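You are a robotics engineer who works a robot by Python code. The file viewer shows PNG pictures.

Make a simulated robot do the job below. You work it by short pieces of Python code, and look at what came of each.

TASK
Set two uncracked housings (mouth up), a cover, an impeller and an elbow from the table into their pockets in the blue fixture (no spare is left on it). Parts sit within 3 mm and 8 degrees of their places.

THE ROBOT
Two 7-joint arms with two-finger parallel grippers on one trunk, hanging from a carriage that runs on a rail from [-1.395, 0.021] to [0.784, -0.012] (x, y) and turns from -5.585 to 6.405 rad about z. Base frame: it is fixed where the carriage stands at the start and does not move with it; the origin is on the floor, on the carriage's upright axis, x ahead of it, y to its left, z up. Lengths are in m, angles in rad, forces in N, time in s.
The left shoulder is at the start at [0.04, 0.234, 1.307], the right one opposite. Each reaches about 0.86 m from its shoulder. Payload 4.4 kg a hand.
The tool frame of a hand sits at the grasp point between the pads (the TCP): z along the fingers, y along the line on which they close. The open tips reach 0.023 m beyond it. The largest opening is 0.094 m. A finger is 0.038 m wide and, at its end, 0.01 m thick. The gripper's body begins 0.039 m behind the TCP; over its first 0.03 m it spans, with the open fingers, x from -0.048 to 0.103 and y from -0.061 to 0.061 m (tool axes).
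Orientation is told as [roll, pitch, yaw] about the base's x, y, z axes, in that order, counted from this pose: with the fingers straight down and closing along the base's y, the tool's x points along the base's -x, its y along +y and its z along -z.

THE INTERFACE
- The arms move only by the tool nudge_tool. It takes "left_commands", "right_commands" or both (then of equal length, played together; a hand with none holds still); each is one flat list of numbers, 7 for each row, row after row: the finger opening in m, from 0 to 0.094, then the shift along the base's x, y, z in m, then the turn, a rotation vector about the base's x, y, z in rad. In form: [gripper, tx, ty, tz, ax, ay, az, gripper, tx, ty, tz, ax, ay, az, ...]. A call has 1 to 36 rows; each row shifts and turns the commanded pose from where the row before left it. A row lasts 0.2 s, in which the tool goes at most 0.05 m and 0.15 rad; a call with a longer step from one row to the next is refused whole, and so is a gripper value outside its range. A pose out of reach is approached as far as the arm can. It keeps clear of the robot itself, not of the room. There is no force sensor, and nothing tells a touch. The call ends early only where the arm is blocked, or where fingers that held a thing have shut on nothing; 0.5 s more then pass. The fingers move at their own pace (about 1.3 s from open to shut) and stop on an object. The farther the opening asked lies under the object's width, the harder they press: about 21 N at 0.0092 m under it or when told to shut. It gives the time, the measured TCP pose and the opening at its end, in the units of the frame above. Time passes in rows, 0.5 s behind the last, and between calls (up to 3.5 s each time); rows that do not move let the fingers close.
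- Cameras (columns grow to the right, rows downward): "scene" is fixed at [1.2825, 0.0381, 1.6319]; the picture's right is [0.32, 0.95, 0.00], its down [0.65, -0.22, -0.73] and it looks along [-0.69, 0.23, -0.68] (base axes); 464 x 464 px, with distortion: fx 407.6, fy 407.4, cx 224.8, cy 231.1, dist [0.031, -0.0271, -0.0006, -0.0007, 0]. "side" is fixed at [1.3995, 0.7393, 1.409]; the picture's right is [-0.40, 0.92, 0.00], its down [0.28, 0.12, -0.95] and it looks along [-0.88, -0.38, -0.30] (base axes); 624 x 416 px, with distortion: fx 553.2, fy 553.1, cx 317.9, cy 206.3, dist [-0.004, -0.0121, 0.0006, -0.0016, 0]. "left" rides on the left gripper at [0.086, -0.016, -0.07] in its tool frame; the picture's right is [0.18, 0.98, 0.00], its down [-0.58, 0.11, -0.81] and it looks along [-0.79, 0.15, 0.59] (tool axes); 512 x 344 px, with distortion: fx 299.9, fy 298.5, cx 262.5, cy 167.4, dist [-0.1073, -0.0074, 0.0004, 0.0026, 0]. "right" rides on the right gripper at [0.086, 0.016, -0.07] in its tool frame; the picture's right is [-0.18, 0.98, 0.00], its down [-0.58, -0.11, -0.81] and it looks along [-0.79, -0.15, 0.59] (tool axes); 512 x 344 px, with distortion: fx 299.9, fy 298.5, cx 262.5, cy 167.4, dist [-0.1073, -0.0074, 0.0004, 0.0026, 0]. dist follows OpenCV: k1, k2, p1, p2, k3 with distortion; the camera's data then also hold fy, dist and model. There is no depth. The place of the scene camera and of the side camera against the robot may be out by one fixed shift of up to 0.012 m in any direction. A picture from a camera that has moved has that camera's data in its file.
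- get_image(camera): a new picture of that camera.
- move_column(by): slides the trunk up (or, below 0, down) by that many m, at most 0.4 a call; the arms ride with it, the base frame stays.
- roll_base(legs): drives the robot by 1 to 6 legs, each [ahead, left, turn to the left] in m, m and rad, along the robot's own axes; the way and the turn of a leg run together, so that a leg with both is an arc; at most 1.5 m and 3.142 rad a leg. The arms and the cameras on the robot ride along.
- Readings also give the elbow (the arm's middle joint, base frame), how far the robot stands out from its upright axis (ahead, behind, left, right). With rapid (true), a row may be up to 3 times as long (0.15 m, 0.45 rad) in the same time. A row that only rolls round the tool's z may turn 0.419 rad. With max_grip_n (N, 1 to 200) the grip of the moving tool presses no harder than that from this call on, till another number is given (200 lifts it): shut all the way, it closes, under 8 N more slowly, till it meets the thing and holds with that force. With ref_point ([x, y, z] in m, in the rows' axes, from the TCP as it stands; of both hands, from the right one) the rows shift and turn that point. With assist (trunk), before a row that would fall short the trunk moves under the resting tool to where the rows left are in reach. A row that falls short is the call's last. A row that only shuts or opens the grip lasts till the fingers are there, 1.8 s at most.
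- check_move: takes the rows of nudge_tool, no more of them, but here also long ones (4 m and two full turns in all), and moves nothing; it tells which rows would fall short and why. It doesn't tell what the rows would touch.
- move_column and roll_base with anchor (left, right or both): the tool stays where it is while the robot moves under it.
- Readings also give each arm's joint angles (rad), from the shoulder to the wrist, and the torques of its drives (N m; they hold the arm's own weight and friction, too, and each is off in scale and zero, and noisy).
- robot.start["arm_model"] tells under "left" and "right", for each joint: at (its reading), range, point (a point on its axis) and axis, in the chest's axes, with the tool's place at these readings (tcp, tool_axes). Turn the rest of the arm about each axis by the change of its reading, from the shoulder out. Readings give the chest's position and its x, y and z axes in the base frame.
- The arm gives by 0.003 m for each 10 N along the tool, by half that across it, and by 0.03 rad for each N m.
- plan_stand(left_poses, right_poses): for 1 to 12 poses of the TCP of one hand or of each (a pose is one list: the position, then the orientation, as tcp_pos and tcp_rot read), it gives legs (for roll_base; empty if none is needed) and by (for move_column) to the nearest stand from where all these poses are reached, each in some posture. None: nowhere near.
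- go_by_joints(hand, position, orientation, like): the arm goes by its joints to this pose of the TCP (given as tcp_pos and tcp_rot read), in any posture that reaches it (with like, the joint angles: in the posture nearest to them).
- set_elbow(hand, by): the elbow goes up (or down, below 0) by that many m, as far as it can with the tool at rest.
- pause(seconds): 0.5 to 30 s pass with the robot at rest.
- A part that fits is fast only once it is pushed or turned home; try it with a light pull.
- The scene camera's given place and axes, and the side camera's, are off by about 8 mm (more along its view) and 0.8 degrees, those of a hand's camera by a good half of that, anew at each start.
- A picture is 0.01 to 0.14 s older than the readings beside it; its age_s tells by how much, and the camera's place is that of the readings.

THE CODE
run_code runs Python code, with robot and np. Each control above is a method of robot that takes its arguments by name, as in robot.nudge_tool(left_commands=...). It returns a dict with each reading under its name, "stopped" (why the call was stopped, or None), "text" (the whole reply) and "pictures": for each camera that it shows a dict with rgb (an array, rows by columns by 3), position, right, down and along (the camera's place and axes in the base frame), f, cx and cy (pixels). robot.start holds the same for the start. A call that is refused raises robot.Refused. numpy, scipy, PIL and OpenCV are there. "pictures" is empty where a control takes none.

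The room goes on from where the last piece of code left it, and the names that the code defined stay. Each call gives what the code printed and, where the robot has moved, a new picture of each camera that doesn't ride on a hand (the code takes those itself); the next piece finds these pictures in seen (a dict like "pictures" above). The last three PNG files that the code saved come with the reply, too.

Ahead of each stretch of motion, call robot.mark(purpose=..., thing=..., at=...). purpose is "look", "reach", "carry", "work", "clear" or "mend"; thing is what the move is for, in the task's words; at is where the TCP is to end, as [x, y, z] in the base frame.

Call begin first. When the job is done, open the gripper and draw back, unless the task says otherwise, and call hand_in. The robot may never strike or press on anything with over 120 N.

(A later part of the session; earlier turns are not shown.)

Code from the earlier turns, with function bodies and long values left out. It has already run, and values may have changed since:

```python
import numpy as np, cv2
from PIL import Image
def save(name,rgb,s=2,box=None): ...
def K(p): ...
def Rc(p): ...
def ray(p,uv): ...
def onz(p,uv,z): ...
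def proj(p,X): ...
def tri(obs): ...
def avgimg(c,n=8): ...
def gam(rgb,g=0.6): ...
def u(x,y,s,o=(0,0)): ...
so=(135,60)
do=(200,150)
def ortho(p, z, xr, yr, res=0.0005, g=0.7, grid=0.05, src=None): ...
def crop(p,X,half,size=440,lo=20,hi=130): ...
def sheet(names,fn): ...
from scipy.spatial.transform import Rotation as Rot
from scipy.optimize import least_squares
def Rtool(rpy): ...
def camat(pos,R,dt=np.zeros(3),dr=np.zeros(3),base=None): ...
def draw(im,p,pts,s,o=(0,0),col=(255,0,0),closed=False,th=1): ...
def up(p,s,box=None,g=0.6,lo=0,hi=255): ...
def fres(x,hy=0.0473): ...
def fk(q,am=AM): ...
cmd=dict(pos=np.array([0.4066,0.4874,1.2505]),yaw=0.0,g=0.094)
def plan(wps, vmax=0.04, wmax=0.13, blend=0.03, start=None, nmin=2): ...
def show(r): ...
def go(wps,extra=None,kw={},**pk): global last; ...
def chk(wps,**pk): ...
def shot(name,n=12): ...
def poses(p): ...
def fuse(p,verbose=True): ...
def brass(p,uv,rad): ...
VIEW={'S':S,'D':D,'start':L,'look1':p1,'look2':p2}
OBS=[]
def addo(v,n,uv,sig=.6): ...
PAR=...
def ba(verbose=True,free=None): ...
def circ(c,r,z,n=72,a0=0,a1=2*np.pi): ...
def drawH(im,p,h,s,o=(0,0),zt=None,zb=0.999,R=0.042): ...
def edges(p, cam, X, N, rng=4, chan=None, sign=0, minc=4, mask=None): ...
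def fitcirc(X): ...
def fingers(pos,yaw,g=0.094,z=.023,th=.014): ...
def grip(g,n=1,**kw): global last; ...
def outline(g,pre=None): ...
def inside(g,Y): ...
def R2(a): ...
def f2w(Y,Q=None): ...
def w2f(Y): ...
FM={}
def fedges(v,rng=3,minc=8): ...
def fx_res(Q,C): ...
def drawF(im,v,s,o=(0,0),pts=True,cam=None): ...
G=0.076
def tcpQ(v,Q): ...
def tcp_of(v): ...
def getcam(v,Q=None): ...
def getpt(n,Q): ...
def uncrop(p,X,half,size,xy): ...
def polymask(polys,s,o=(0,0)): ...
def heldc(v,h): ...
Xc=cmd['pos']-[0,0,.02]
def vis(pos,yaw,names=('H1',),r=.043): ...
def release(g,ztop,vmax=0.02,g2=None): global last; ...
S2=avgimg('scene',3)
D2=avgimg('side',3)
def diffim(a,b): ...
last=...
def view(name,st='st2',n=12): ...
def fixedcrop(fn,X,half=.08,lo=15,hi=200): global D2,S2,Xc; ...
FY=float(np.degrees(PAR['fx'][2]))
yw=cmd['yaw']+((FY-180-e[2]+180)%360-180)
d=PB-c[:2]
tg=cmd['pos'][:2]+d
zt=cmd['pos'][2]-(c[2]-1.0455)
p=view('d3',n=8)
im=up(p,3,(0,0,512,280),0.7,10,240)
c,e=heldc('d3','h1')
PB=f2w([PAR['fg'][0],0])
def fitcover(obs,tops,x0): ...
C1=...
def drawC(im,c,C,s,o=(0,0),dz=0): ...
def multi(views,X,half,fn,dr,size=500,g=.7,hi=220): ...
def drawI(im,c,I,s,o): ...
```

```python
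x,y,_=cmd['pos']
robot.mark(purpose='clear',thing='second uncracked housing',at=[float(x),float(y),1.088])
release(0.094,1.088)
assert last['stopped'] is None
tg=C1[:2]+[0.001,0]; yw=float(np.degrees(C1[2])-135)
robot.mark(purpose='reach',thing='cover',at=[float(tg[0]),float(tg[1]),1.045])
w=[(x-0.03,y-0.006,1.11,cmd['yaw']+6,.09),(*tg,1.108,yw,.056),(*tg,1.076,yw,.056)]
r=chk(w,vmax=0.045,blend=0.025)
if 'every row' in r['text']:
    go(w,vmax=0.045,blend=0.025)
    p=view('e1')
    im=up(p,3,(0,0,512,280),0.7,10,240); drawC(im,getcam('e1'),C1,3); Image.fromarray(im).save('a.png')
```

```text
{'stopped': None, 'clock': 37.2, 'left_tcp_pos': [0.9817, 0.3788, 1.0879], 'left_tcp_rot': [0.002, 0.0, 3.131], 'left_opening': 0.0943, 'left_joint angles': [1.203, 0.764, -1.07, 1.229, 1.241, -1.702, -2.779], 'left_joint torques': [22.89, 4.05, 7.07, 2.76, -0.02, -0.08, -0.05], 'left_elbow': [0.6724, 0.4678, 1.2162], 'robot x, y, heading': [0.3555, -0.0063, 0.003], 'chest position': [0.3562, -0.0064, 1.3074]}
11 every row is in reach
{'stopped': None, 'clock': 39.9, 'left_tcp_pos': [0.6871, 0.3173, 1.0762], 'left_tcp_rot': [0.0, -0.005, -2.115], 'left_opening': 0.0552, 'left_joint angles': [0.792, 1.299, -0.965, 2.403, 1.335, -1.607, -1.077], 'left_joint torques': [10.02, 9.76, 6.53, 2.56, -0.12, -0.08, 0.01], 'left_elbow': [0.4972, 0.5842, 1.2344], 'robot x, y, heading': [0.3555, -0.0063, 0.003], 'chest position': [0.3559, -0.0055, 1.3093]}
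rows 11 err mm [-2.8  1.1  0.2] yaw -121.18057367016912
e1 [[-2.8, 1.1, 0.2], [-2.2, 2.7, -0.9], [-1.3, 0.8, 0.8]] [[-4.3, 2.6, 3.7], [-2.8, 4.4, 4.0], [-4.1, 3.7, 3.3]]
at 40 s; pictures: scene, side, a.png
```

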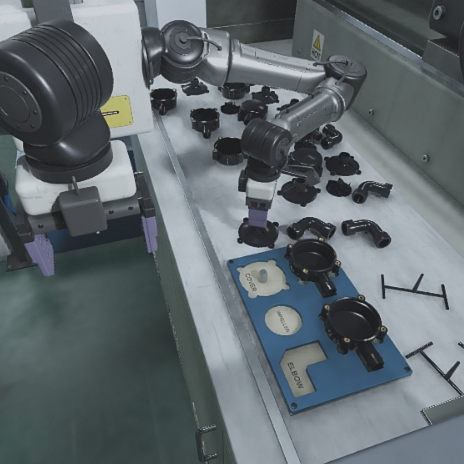

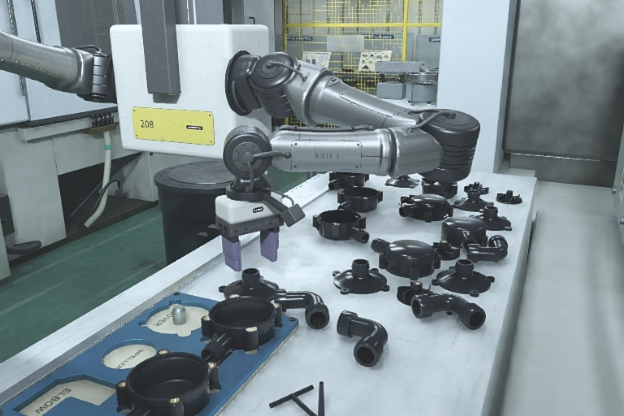

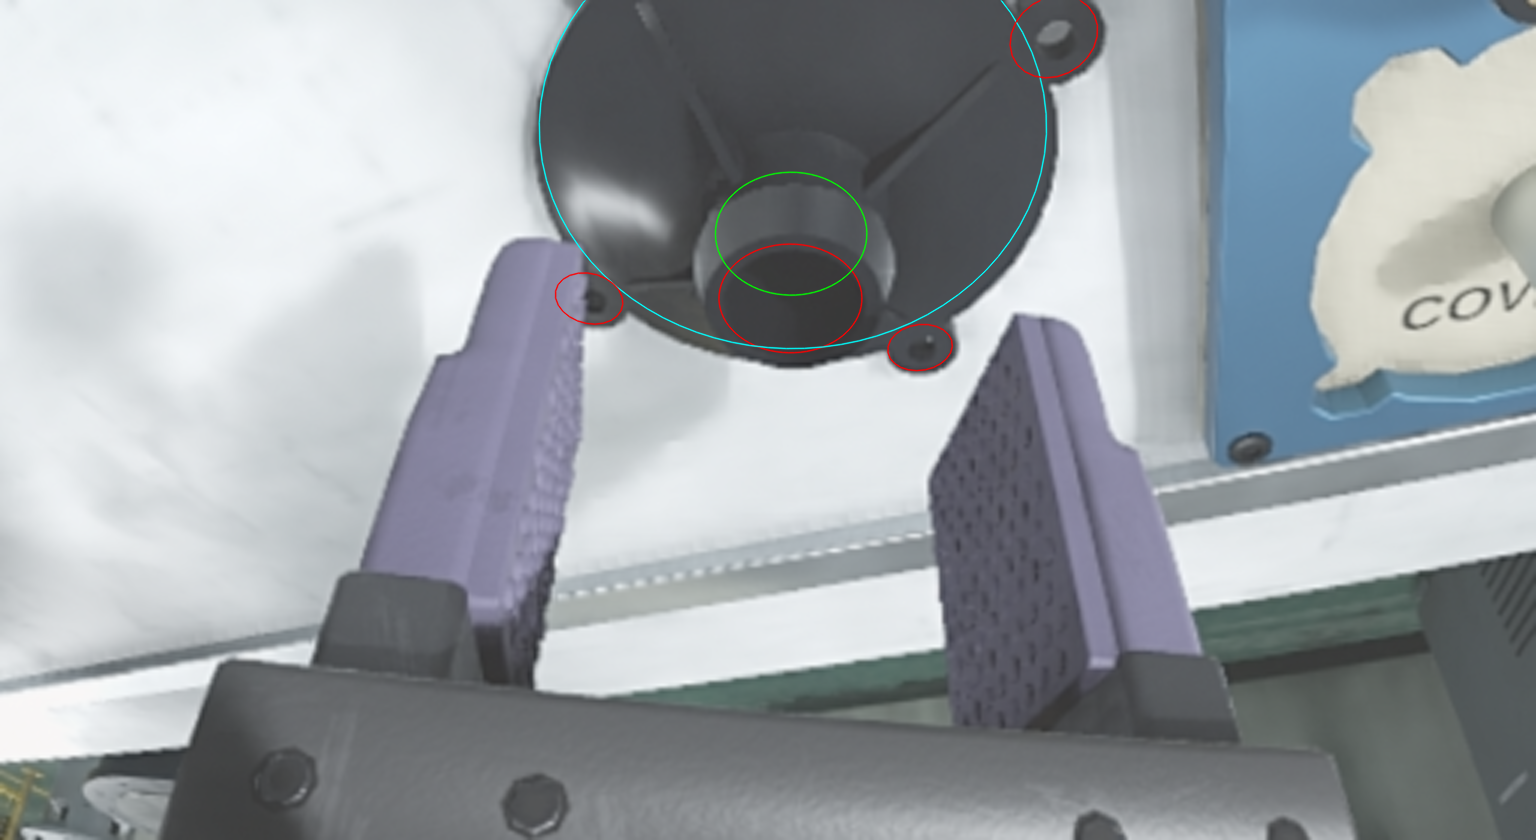

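```python
addo('e1','C1',u(794,302,3),.7); addo('e1','scA',u(1249,449,3),.7)
FM['e1']=(polymask([[(1290,40),(1536,40),(1536,430),(1290,430)]],3),(2,))
print(fedges('e1',3)); ba(False)
C1=fitcover([('e1',u(1057,39,3)),('e1',u(922,348,3)),('e1',u(594,300,3)),('look3',u(663,476,3)),('look3',u(547,566,3)),('look3',u(830,556,3)),('hov1',u(1003,604,3))],[(a[0],a[2]) for a in OBS if a[1]=='C1'],C1)
t,R=tcp_of('e1'); d=C1[:2]-t[:2]; print(t,d*1000,PAR['st2'],PAR['mount'])
tg=cmd['pos'][:2]+d; yw=cmd['yaw']
go([(*tg,1.065,yw,.052),(*tg,1.0425,yw,.044)],vmax=0.012,blend=0.005)
p=view('e2',n=6)
im=up(p,3,(0,0,512,280),0.7,10,240); drawC(im,getcam('e2'),C1,3); Image.fromarray(im).save('a.png')
```

```text
34
[0.6891 0.3162 0.2394 1.0046 1.0366] 13.718331876056075 [ 0.  -0.1  0.3  0.1 -0.6 -0.1 -0.4 -0.6  0.6  0.1  0.2  0.4  0.3 -0.1 -0.1  0.8 -0.2  0.7 -0.4 -0.2 -0.1  0.1 -0.   0.6  0.1  0.1]
[0.68747965 0.31787783 1.07573449] [ 1.6030633  -1.68571017] [-0.00063179  0.00024769 -0.00030449] [ 0.00472982  0.00020389  0.00247661  0.00516061 -0.00286367 -0.00788623]
{'stopped': None, 'clock': 41.4, 'left_tcp_pos': [0.6912, 0.3164, 1.041], 'left_tcp_rot': [-0.003, -0.005, -2.113], 'left_opening': 0.0448, 'left_joint angles': [0.731, 1.274, -1.009, 2.365, 1.243, -1.553, -1.089], 'left_joint torques': [10.3, 9.5, 6.34, 3.13, -0.1, -0.05, 0.05], 'left_elbow': [0.4968, 0.5805, 1.2207], 'robot x, y, heading': [0.3555, -0.0063, 0.003], 'chest position': [0.356, -0.0055, 1.3093]}
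rows 5 err mm [-0.3  1.9 -1.5] yaw -121.06598211114294
e2 [[-0.3, 1.9, -1.5], [-0.3, 2.2, -1.3], [-0.4, 1.0, -0.5]] [[-2.7, 5.2, 5.6], [-2.8, 4.8, 5.1], [-3.8, 6.1, 2.8]]
at 41 s; pictures: scene, side, a.png
```

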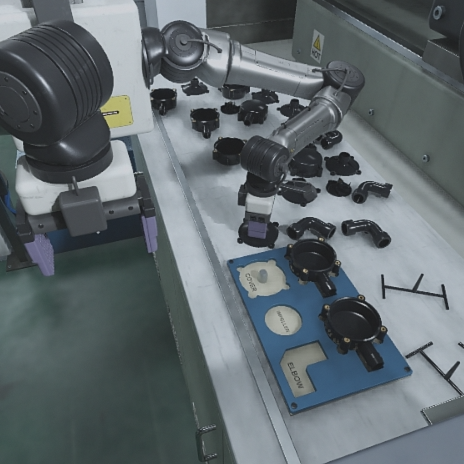

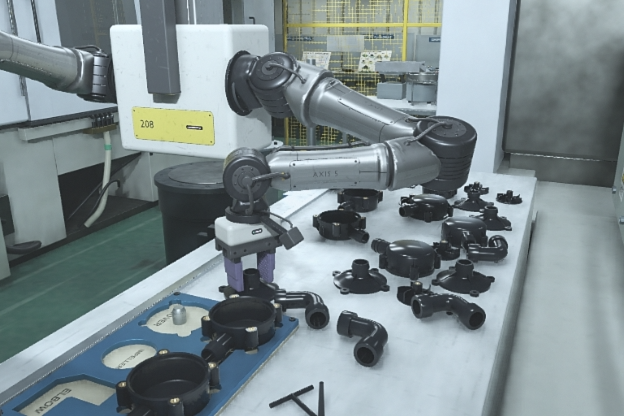

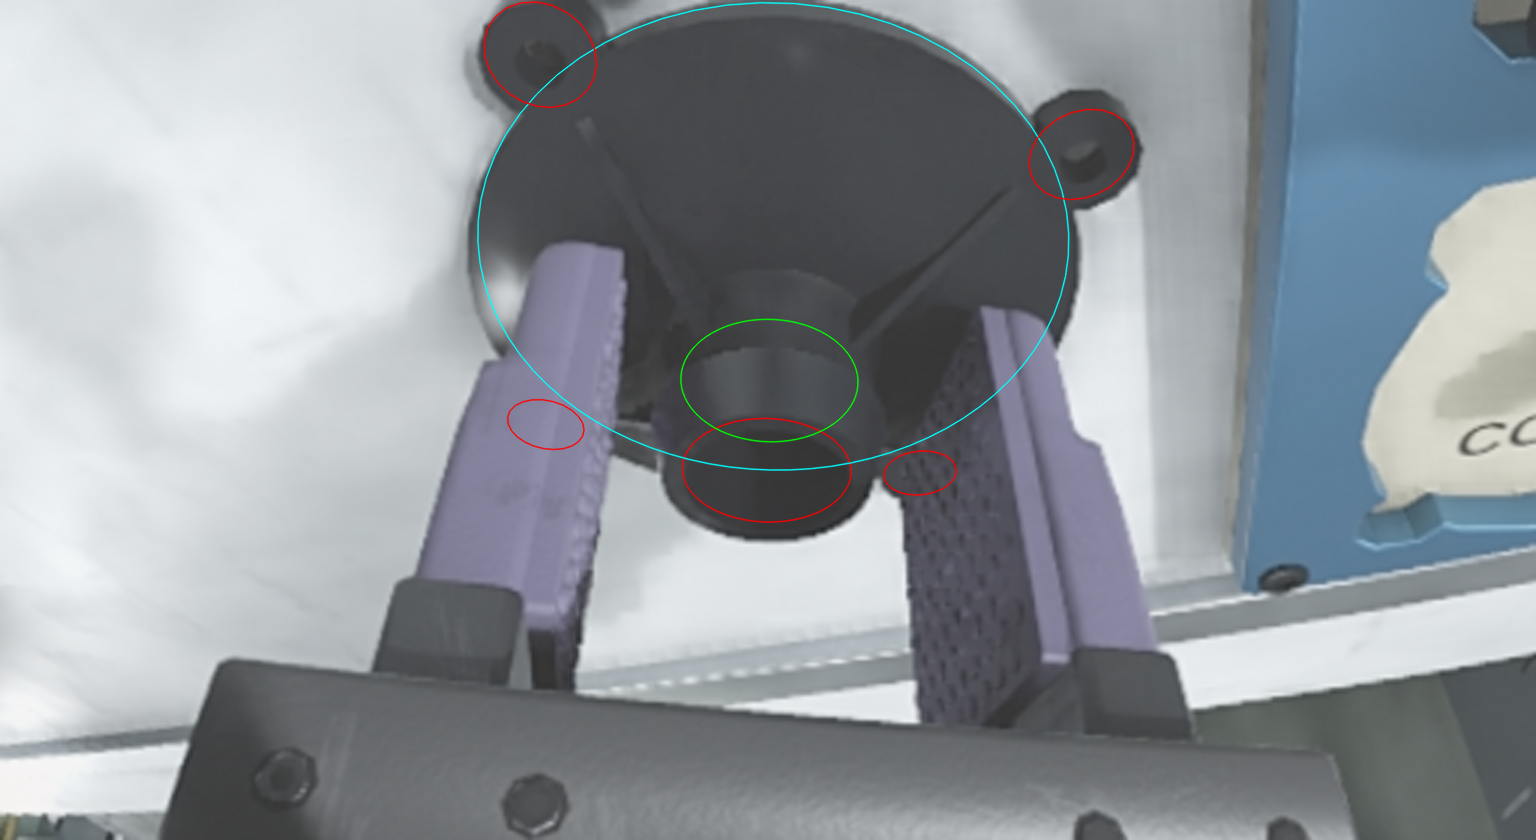

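```python
FM['e2']=(polymask([[(1340,160),(1536,160),(1536,410),(1430,410),(1430,470),(1536,470),(1536,560),(1340,560)]],3),(2,)); print(fedges('e2',3))
addo('e2','scA',u(1284,578,3),.8)
GC=0.018
grip(GC)
p=view('e3',n=10)
im=up(p,3,(0,0,512,280),0.8,10,140); drawC(im,getcam('e3'),C1,3); Image.fromarray(im).save('a.png')
```

```text
25
{'stopped': None, 'clock': 42.3, 'left_tcp_pos': [0.6912, 0.3163, 1.0412], 'left_tcp_rot': [-0.003, -0.005, -2.113], 'left_opening': 0.0296, 'left_joint angles': [0.731, 1.272, -1.009, 2.365, 1.243, -1.553, -1.087], 'left_joint torques': [10.49, 9.24, 6.17, 2.74, 0.0, -0.2, -0.02], 'left_elbow': [0.4968, 0.5805, 1.2207], 'robot x, y, heading': [0.3555, -0.0063, 0.003], 'chest position': [0.356, -0.0055, 1.3093]}
e3 [[-0.3, 1.8, -1.3], [-0.3, 2.1, -1.1], [-0.3, 0.3, -0.6]] [[-2.7, 5.2, 5.6], [-2.6, 4.9, 5.2], [-5.3, 6.1, 3.5]]
at 42 s; pictures: scene, side, a.png
```

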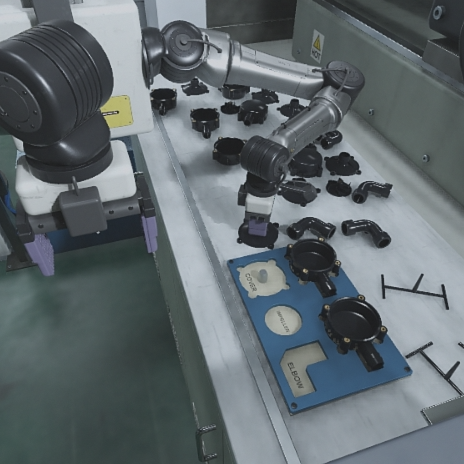

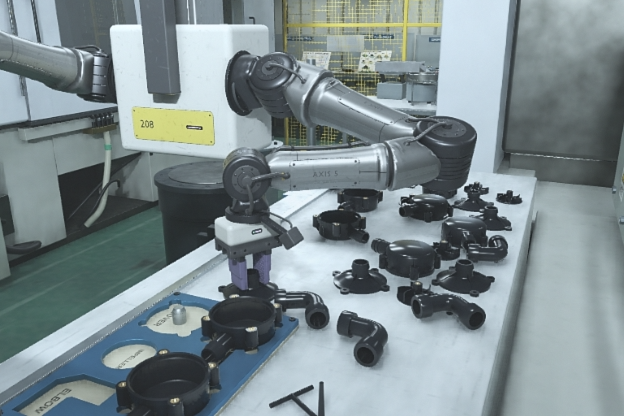

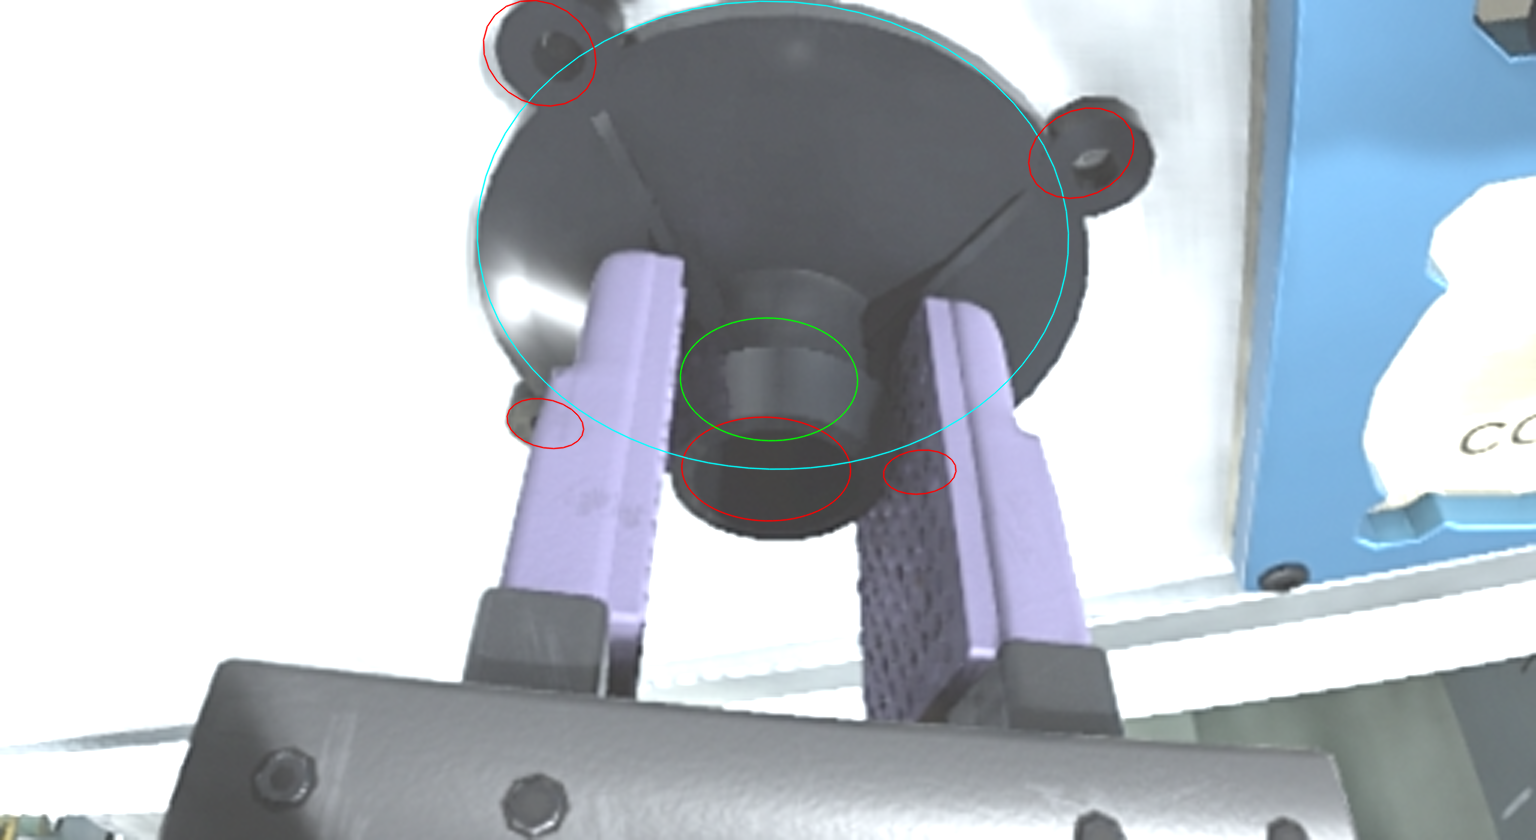

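```python
FM['e3']=FM['e2']; fedges('e3',3); ba(False)
def fitheldcover(v,lugs,top,zl,zt):
    c=getcam(v)
    def f(x):
        r=[]
        for uv in lugs:
            a=x[2]+np.arange(4)*np.pi/2; q=proj(c,np.c_[x[0]+.049*np.cos(a),x[1]+.049*np.sin(a),np.full(4,zl+x[3])])-uv; r.append(q[np.linalg.norm(q,axis=1).argmin()])
        r.append(proj(c,[x[0],x[1],zt+x[3]])[0]-top); return np.concatenate(r)
    t,R=tcp_of(v); s=least_squares(f,[t[0],t[1],np.radians(cmd['yaw']+135),0],x_scale=.001); print(s.x,np.degrees(s.x[2]),np.round(s.fun,1)); return s.x
xc=fitheldcover('e3',[u(559,56,3),u(1094,168,3)],u(779,473,3),C1[3],C1[4])
t,R=tcp_of('e3'); cin=(np.r_[xc[:2],C1[3]+xc[3]]-t)@R; print('cover in tool',cin*1000,t,cmd['pos'])
FY=float(np.degrees(PAR['fx'][2])); PC=f2w(PAR['fg'][6:8]); dyaw=FY+45-np.degrees(xc[2]); yw=cmd['yaw']+dyaw
tg=PC-(Rot.from_euler('z',dyaw,degrees=True).apply(R@cin))[:2]-np.array([-0.0012,0.0012]); print(PC,tg,yw)
robot.mark(purpose='carry',thing='cover',at=[float(tg[0]),float(tg[1]),1.047])
x,y,_=cmd['pos']
w=[(x,y,1.118,cmd['yaw'],GC),(*tg,1.118,yw,GC),(*tg,1.076,yw,GC)]
go(w,vmax=0.035,blend=0.022)
p=view('e4',n=10)
im=up(p,3,(0,0,512,280),0.7,10,200); drawF(im,'e4',3); Image.fromarray(im).save('a.png')
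fixedcrop('b.png',cmd['pos']-[0,0,.035],hi=200)
```

```text
[ 0.68974268  0.31536805  0.21654938 -0.00030952] 12.40736556762987 [ 0.6 -0.1 -0.3 -0.6 -0.3  0.7]
cover in tool [-0.97436341  0.39585839 37.36278765] [0.69006653 0.31652467 1.04165152] [0.69147461 0.31447546 1.0425    ]
[0.82301795 0.27218079] [0.82388656 0.27213526] -89.73238502074801
{'stopped': None, 'clock': 44.6, 'left_tcp_pos': [0.8227, 0.2722, 1.0744], 'left_tcp_rot': [-0.001, -0.002, -1.559], 'left_opening': 0.0297, 'left_joint angles': [1.016, 0.944, -1.07, 1.988, 1.299, -1.726, -0.62], 'left_joint torques': [17.14, 5.56, 7.72, 2.6, -0.07, -0.04, -0.02], 'left_elbow': [0.6057, 0.5146, 1.1931], 'robot x, y, heading': [0.3555, -0.0063, 0.003], 'chest position': [0.3559, -0.0055, 1.3088]}
rows 9 err mm [-1.2  0.1 -1.6] yaw -89.32412026089534
e4 [[-1.2, 0.1, -1.6], [-0.2, 1.3, -2.1], [-0.4, 0.0, -1.4]] [[-2.0, 1.0, 7.1], [-3.8, 2.4, 6.5], [-3.5, 2.0, 3.9]]
at 45 s; pictures: scene, side, a.png, b.png
```

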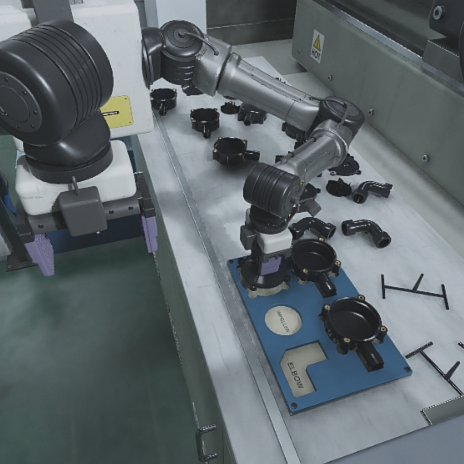

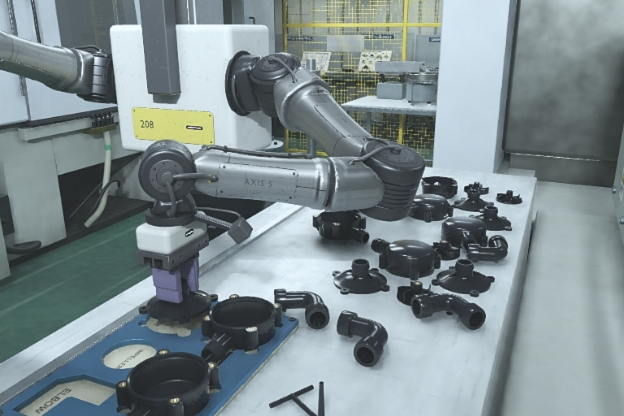

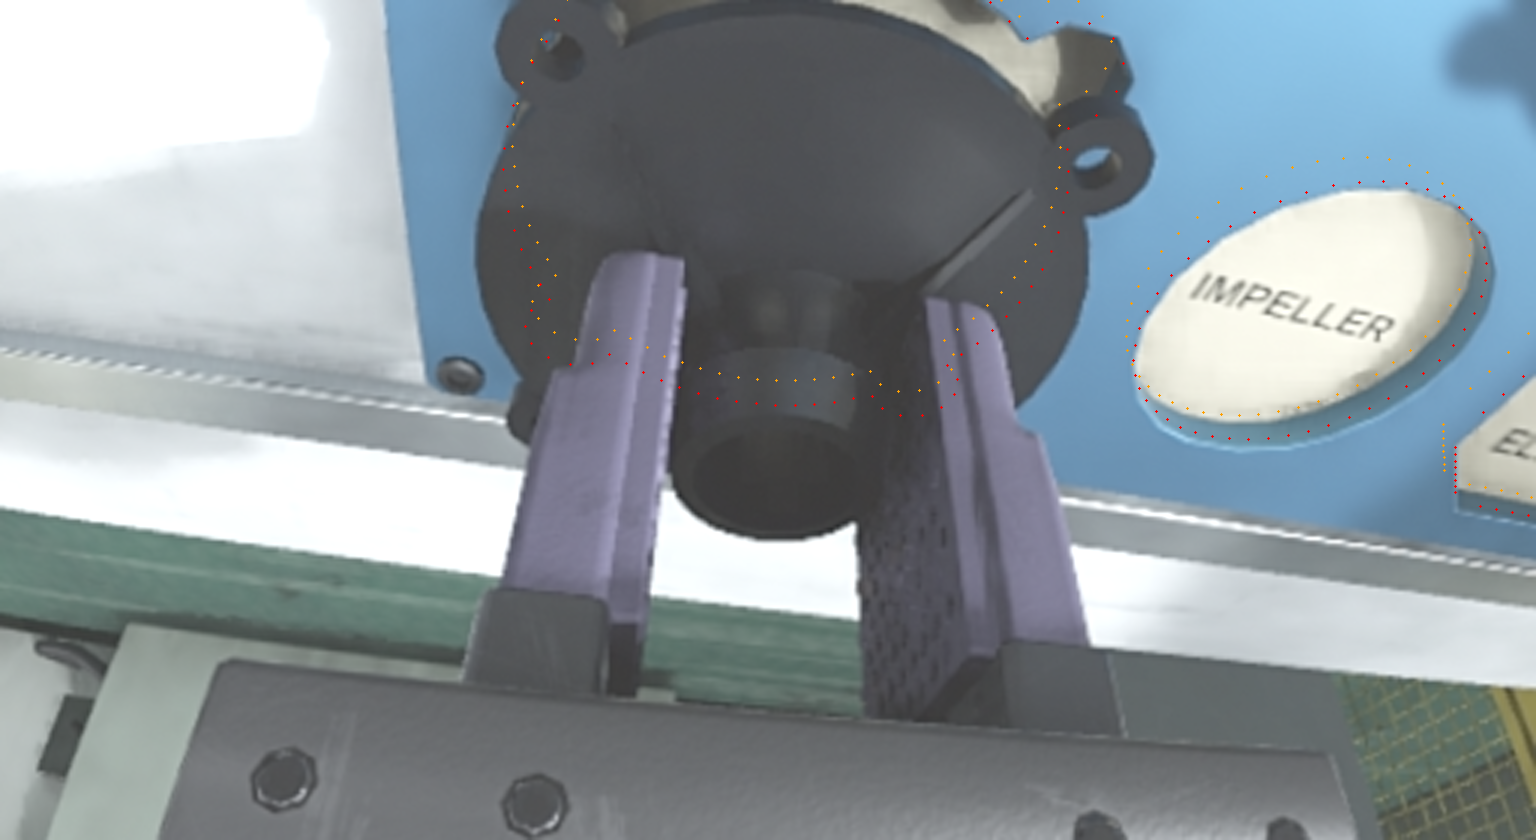

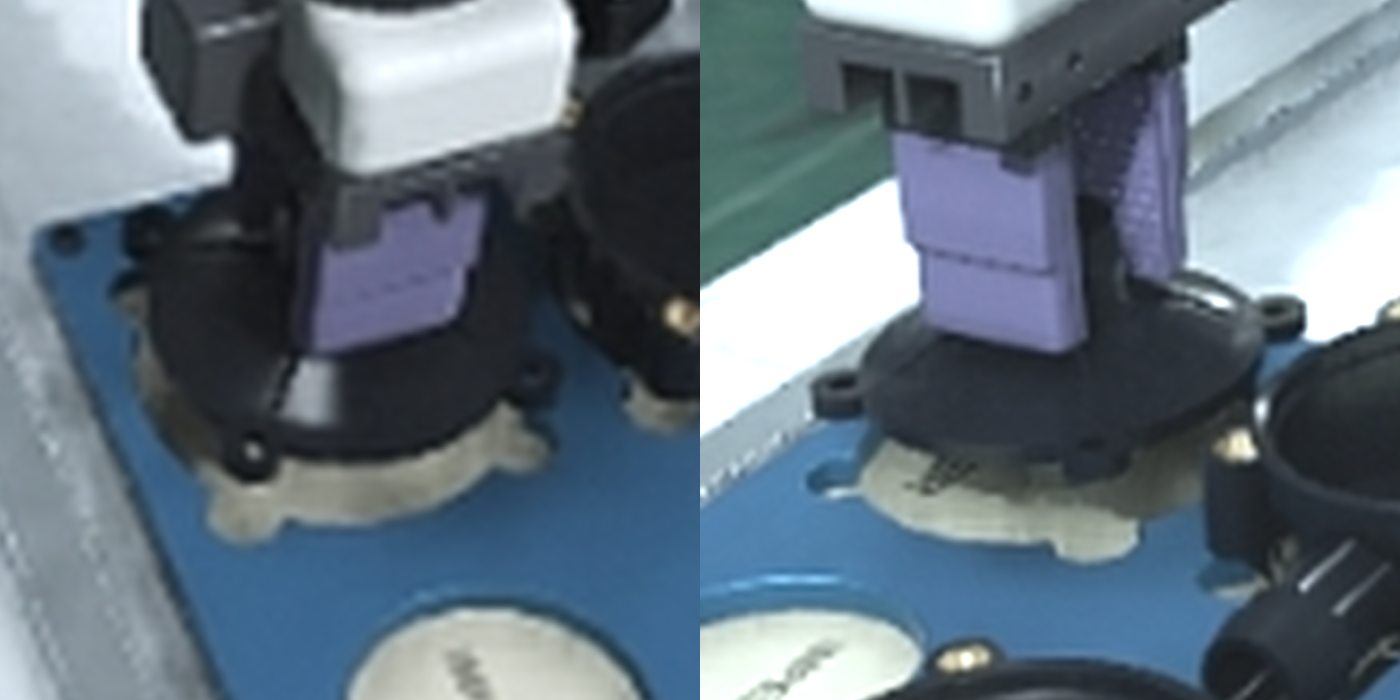

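```python
addo('e4','scA',u(459,376,3),.7)
FM['e4']=(polymask([[(1110,230),(1200,150),(1536,150),(1536,540),(1110,470)],[(995,0),(1060,0),(1060,50),(995,50)]],3),(2,3,4))
print(fedges('e4',4)); ba(False); print(fedges('e4',2.5)); ba(False)
print(PAR['mount'],PAR['v_e4'],PAR['v_e3'],PAR['fx'],PAR['st2'])
t,R=tcp_of('e4'); zl=(t+R@cin)[2]
xc=fitheldcover('e4',[u(559,55,3),u(1094,167,3)],u(779,473,3),zl,zl+C1[4]-C1[3])
PC=f2w(PAR['fg'][6:8]); print(t+R@cin,PC,(PC-xc[:2])*1000,np.degrees(PAR['fx'][2])+45)
Ch=np.array([xc[0],xc[1],xc[2],zl,zl+C1[4]-C1[3]])
im=up(p,3,(0,0,512,280),0.7,10,200); drawF(im,'e4',3); drawC(im,getcam('e4'),Ch,3); Image.fromarray(im).save('a.png')
def fixedover(fn,X,half,dr,size=700,hi=200):
    VIEW['S2']=avgimg('scene',2);VIEW['D2']=avgimg('side',2); multi(['S2','D2'],X,half,fn,dr,size,.8,hi); del VIEW['S2'],VIEW['D2']
fixedover('b.png',[*xc[:2],zl-.01],.07,lambda im,c,s,o:(drawC(im,c,Ch,s,o),drawF(im,None,s,o,cam=c)))
```

```text
60
61
[ 0.00500468  0.00020796  0.00233503  0.0053303  -0.00312516 -0.00825493] [-0.00020015  0.00041865 -0.00110802  0.00001043  0.00109096  0.00060868] [-0.0002253   0.00018047  0.00007461 -0.00055074 -0.000197   -0.00007346] [ 0.82471594  0.37881828 -0.01639734  1.01424228  0.00717468] [-0.0011819   0.00046409 -0.00026448]
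[0.82234225 0.2726268  0.77154609 0.00018854] 44.20633447348181 [ 0.5 -0.1 -0.2 -0.5 -0.3  0.6]
[0.82232926 0.27234656 1.03627113] [0.82294859 0.27207845] [ 0.60634499 -0.54835401] 44.06050161341967
at 45 s; pictures: a.png, b.png
```

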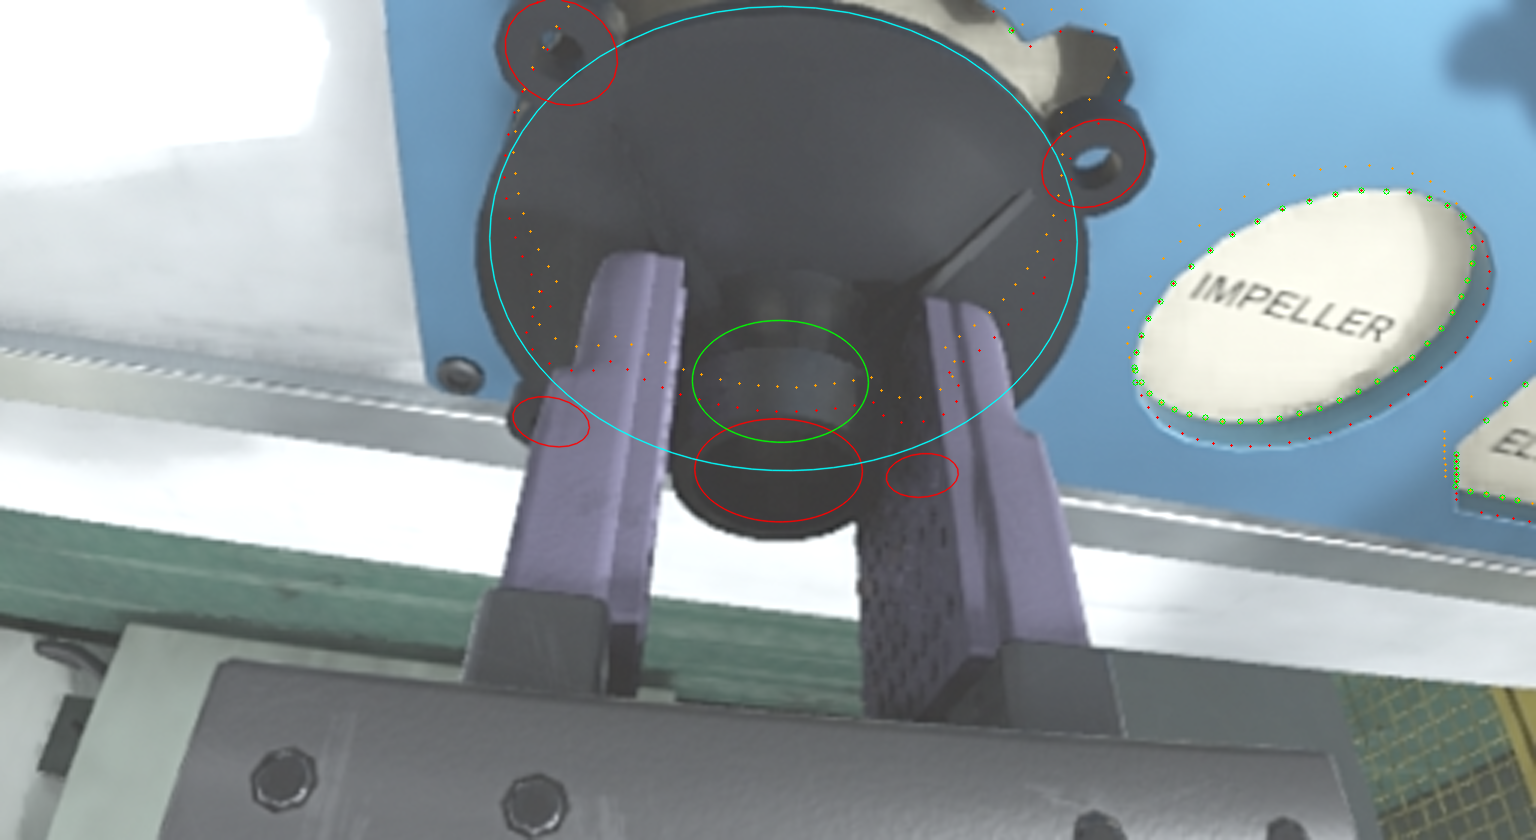

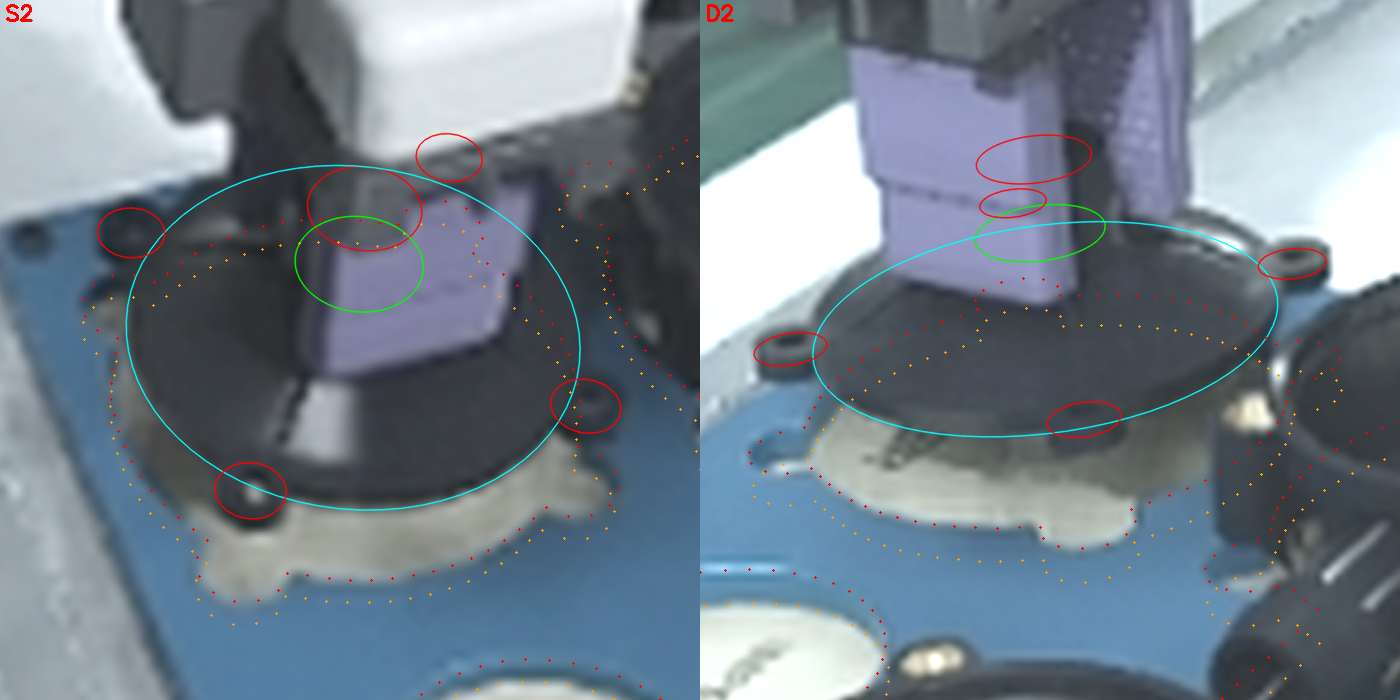

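```python
tg=cmd['pos'][:2]+np.array([0.0004,-0.0007])
go([(*tg,1.068,cmd['yaw'],GC),(*tg,1.049,cmd['yaw'],GC)],blend=0.003,vmax=0.008)
p=view('e5',n=8)
im=up(p,3,(0,0,512,280),0.7,10,200); drawF(im,'e5',3); Image.fromarray(im).save('a.png')
Ch=np.array([PC[0],PC[1],PAR['fx'][2]+np.pi/4,1.0115,1.0435])
fixedover('b.png',[*PC,1.015],.07,lambda im,c,s,o:(drawC(im,c,Ch,s,o)))
```

```text
{'stopped': None, 'clock': 46.0, 'left_tcp_pos': [0.8248, 0.2724, 1.0475], 'left_tcp_rot': [-0.003, -0.004, -1.559], 'left_opening': 0.0297, 'left_joint angles': [0.976, 0.937, -1.091, 1.967, 1.255, -1.682, -0.634], 'left_joint torques': [17.2, 5.27, 7.75, 3.03, -0.08, -0.1, -0.02], 'left_elbow': [0.602, 0.514, 1.1839], 'robot x, y, heading': [0.3555, -0.0063, 0.003], 'chest position': [0.3559, -0.0056, 1.3088]}
rows 6 err mm [ 0.5  1.  -1.5] yaw -89.32412026089534
e5 [[0.5, 1.0, -1.5], [-2.0, 3.0, -1.3], [-0.4, 0.0, -0.6]] [[-4.0, 3.0, 7.1], [-3.7, 2.9, 7.1], [-3.1, 3.6, 3.3]]
at 46 s; pictures: scene, side, a.png, b.png
```

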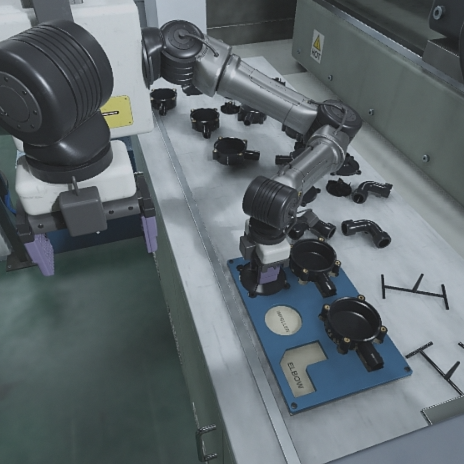

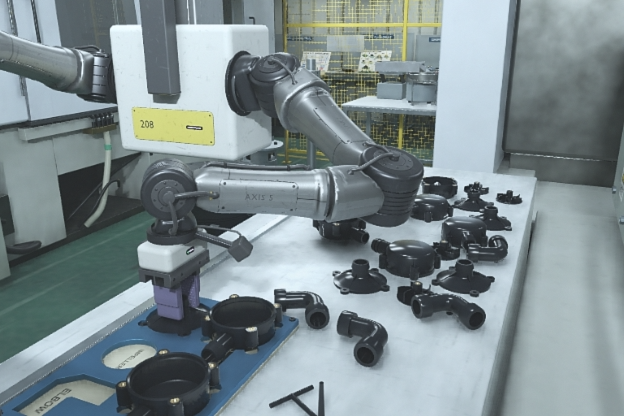

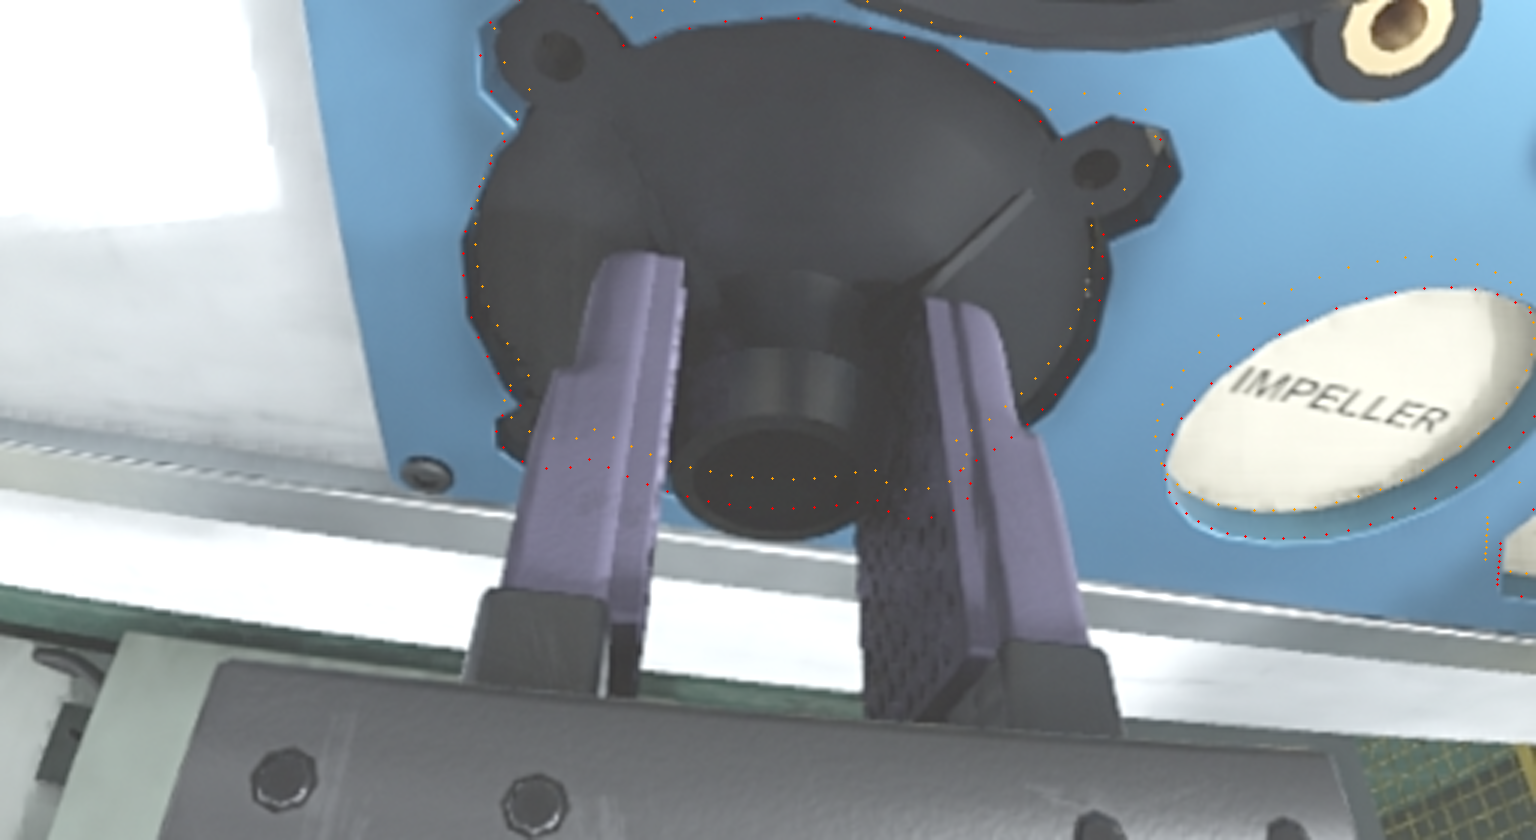

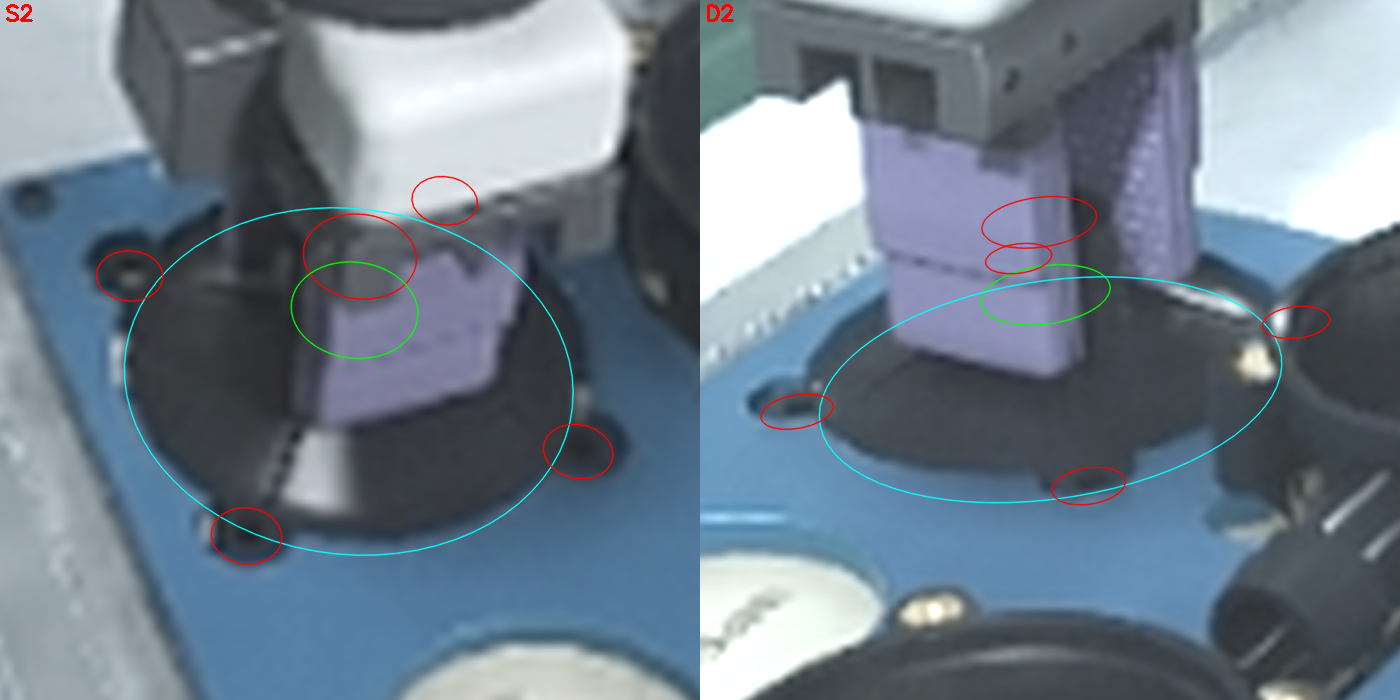

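```python
x,y,_=cmd['pos']
robot.mark(purpose='clear',thing='cover',at=[float(x),float(y),1.088])
release(0.046,1.088)
assert last['stopped'] is None
I1=PAR['I1'].copy(); tg=I1[:2]+[0.0015,-0.001]; yw=-90.
robot.mark(purpose='reach',thing='impeller',at=[float(tg[0]),float(tg[1]),1.041])
w=[(x-0.018,y+0.024,1.112,yw,.046),(*tg,1.108,yw,.034),(*tg,1.072,yw,.034)]
r=chk(w,vmax=0.045,blend=0.022)
if 'every row' in r['text']:
    go(w,vmax=0.045,blend=0.022)
    p=view('i1',n=16)
    im=up(p,3,(0,0,512,280),0.7,10,220); drawI(im,getcam('i1'),I1,3,(0,0)); Image.fromarray(im).save('a.png')
    fixedover('b.png',I1,.06,lambda im,c,s,o:drawI(im,c,I1,s,o))
```

```text
{'stopped': None, 'clock': 47.8, 'left_tcp_pos': [0.8235, 0.2721, 1.0882], 'left_tcp_rot': [-0.001, -0.002, -1.559], 'left_opening': 0.0459, 'left_joint angles': [1.035, 0.942, -1.054, 1.995, 1.321, -1.756, -0.613], 'left_joint torques': [17.5, 4.6, 7.6, 2.48, 0.0, -0.18, 0.04], 'left_elbow': [0.612, 0.5175, 1.1977], 'robot x, y, heading': [0.3555, -0.0063, 0.003], 'chest position': [0.356, -0.0055, 1.3088]}
11 every row is in reach
{'stopped': None, 'clock': 50.4, 'left_tcp_pos': [0.6022, 0.5723, 1.0708], 'left_tcp_rot': [-0.001, -0.002, -1.561], 'left_opening': 0.0358, 'left_joint angles': [0.815, 1.962, -1.3, 2.086, 1.599, -1.059, -1.408], 'left_joint torques': [2.01, 13.42, 7.14, 0.2, -0.13, -0.21, 0.04], 'left_elbow': [0.3182, 0.5868, 1.3923], 'robot x, y, heading': [0.3555, -0.0063, 0.003], 'chest position': [0.355, -0.0059, 1.3074]}
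rows 11 err mm [-0.7  0.4 -1.2] yaw -89.43871181992151
i1 [[-0.7, 0.4, -1.2], [-0.2, 1.6, -1.3], [-0.7, 0.5, -0.8]] [[-2.0, 1.0, 9.8], [-3.3, 2.5, 8.2], [-1.9, 1.8, 7.4]]
at 50 s; pictures: scene, side, a.png, b.png
```

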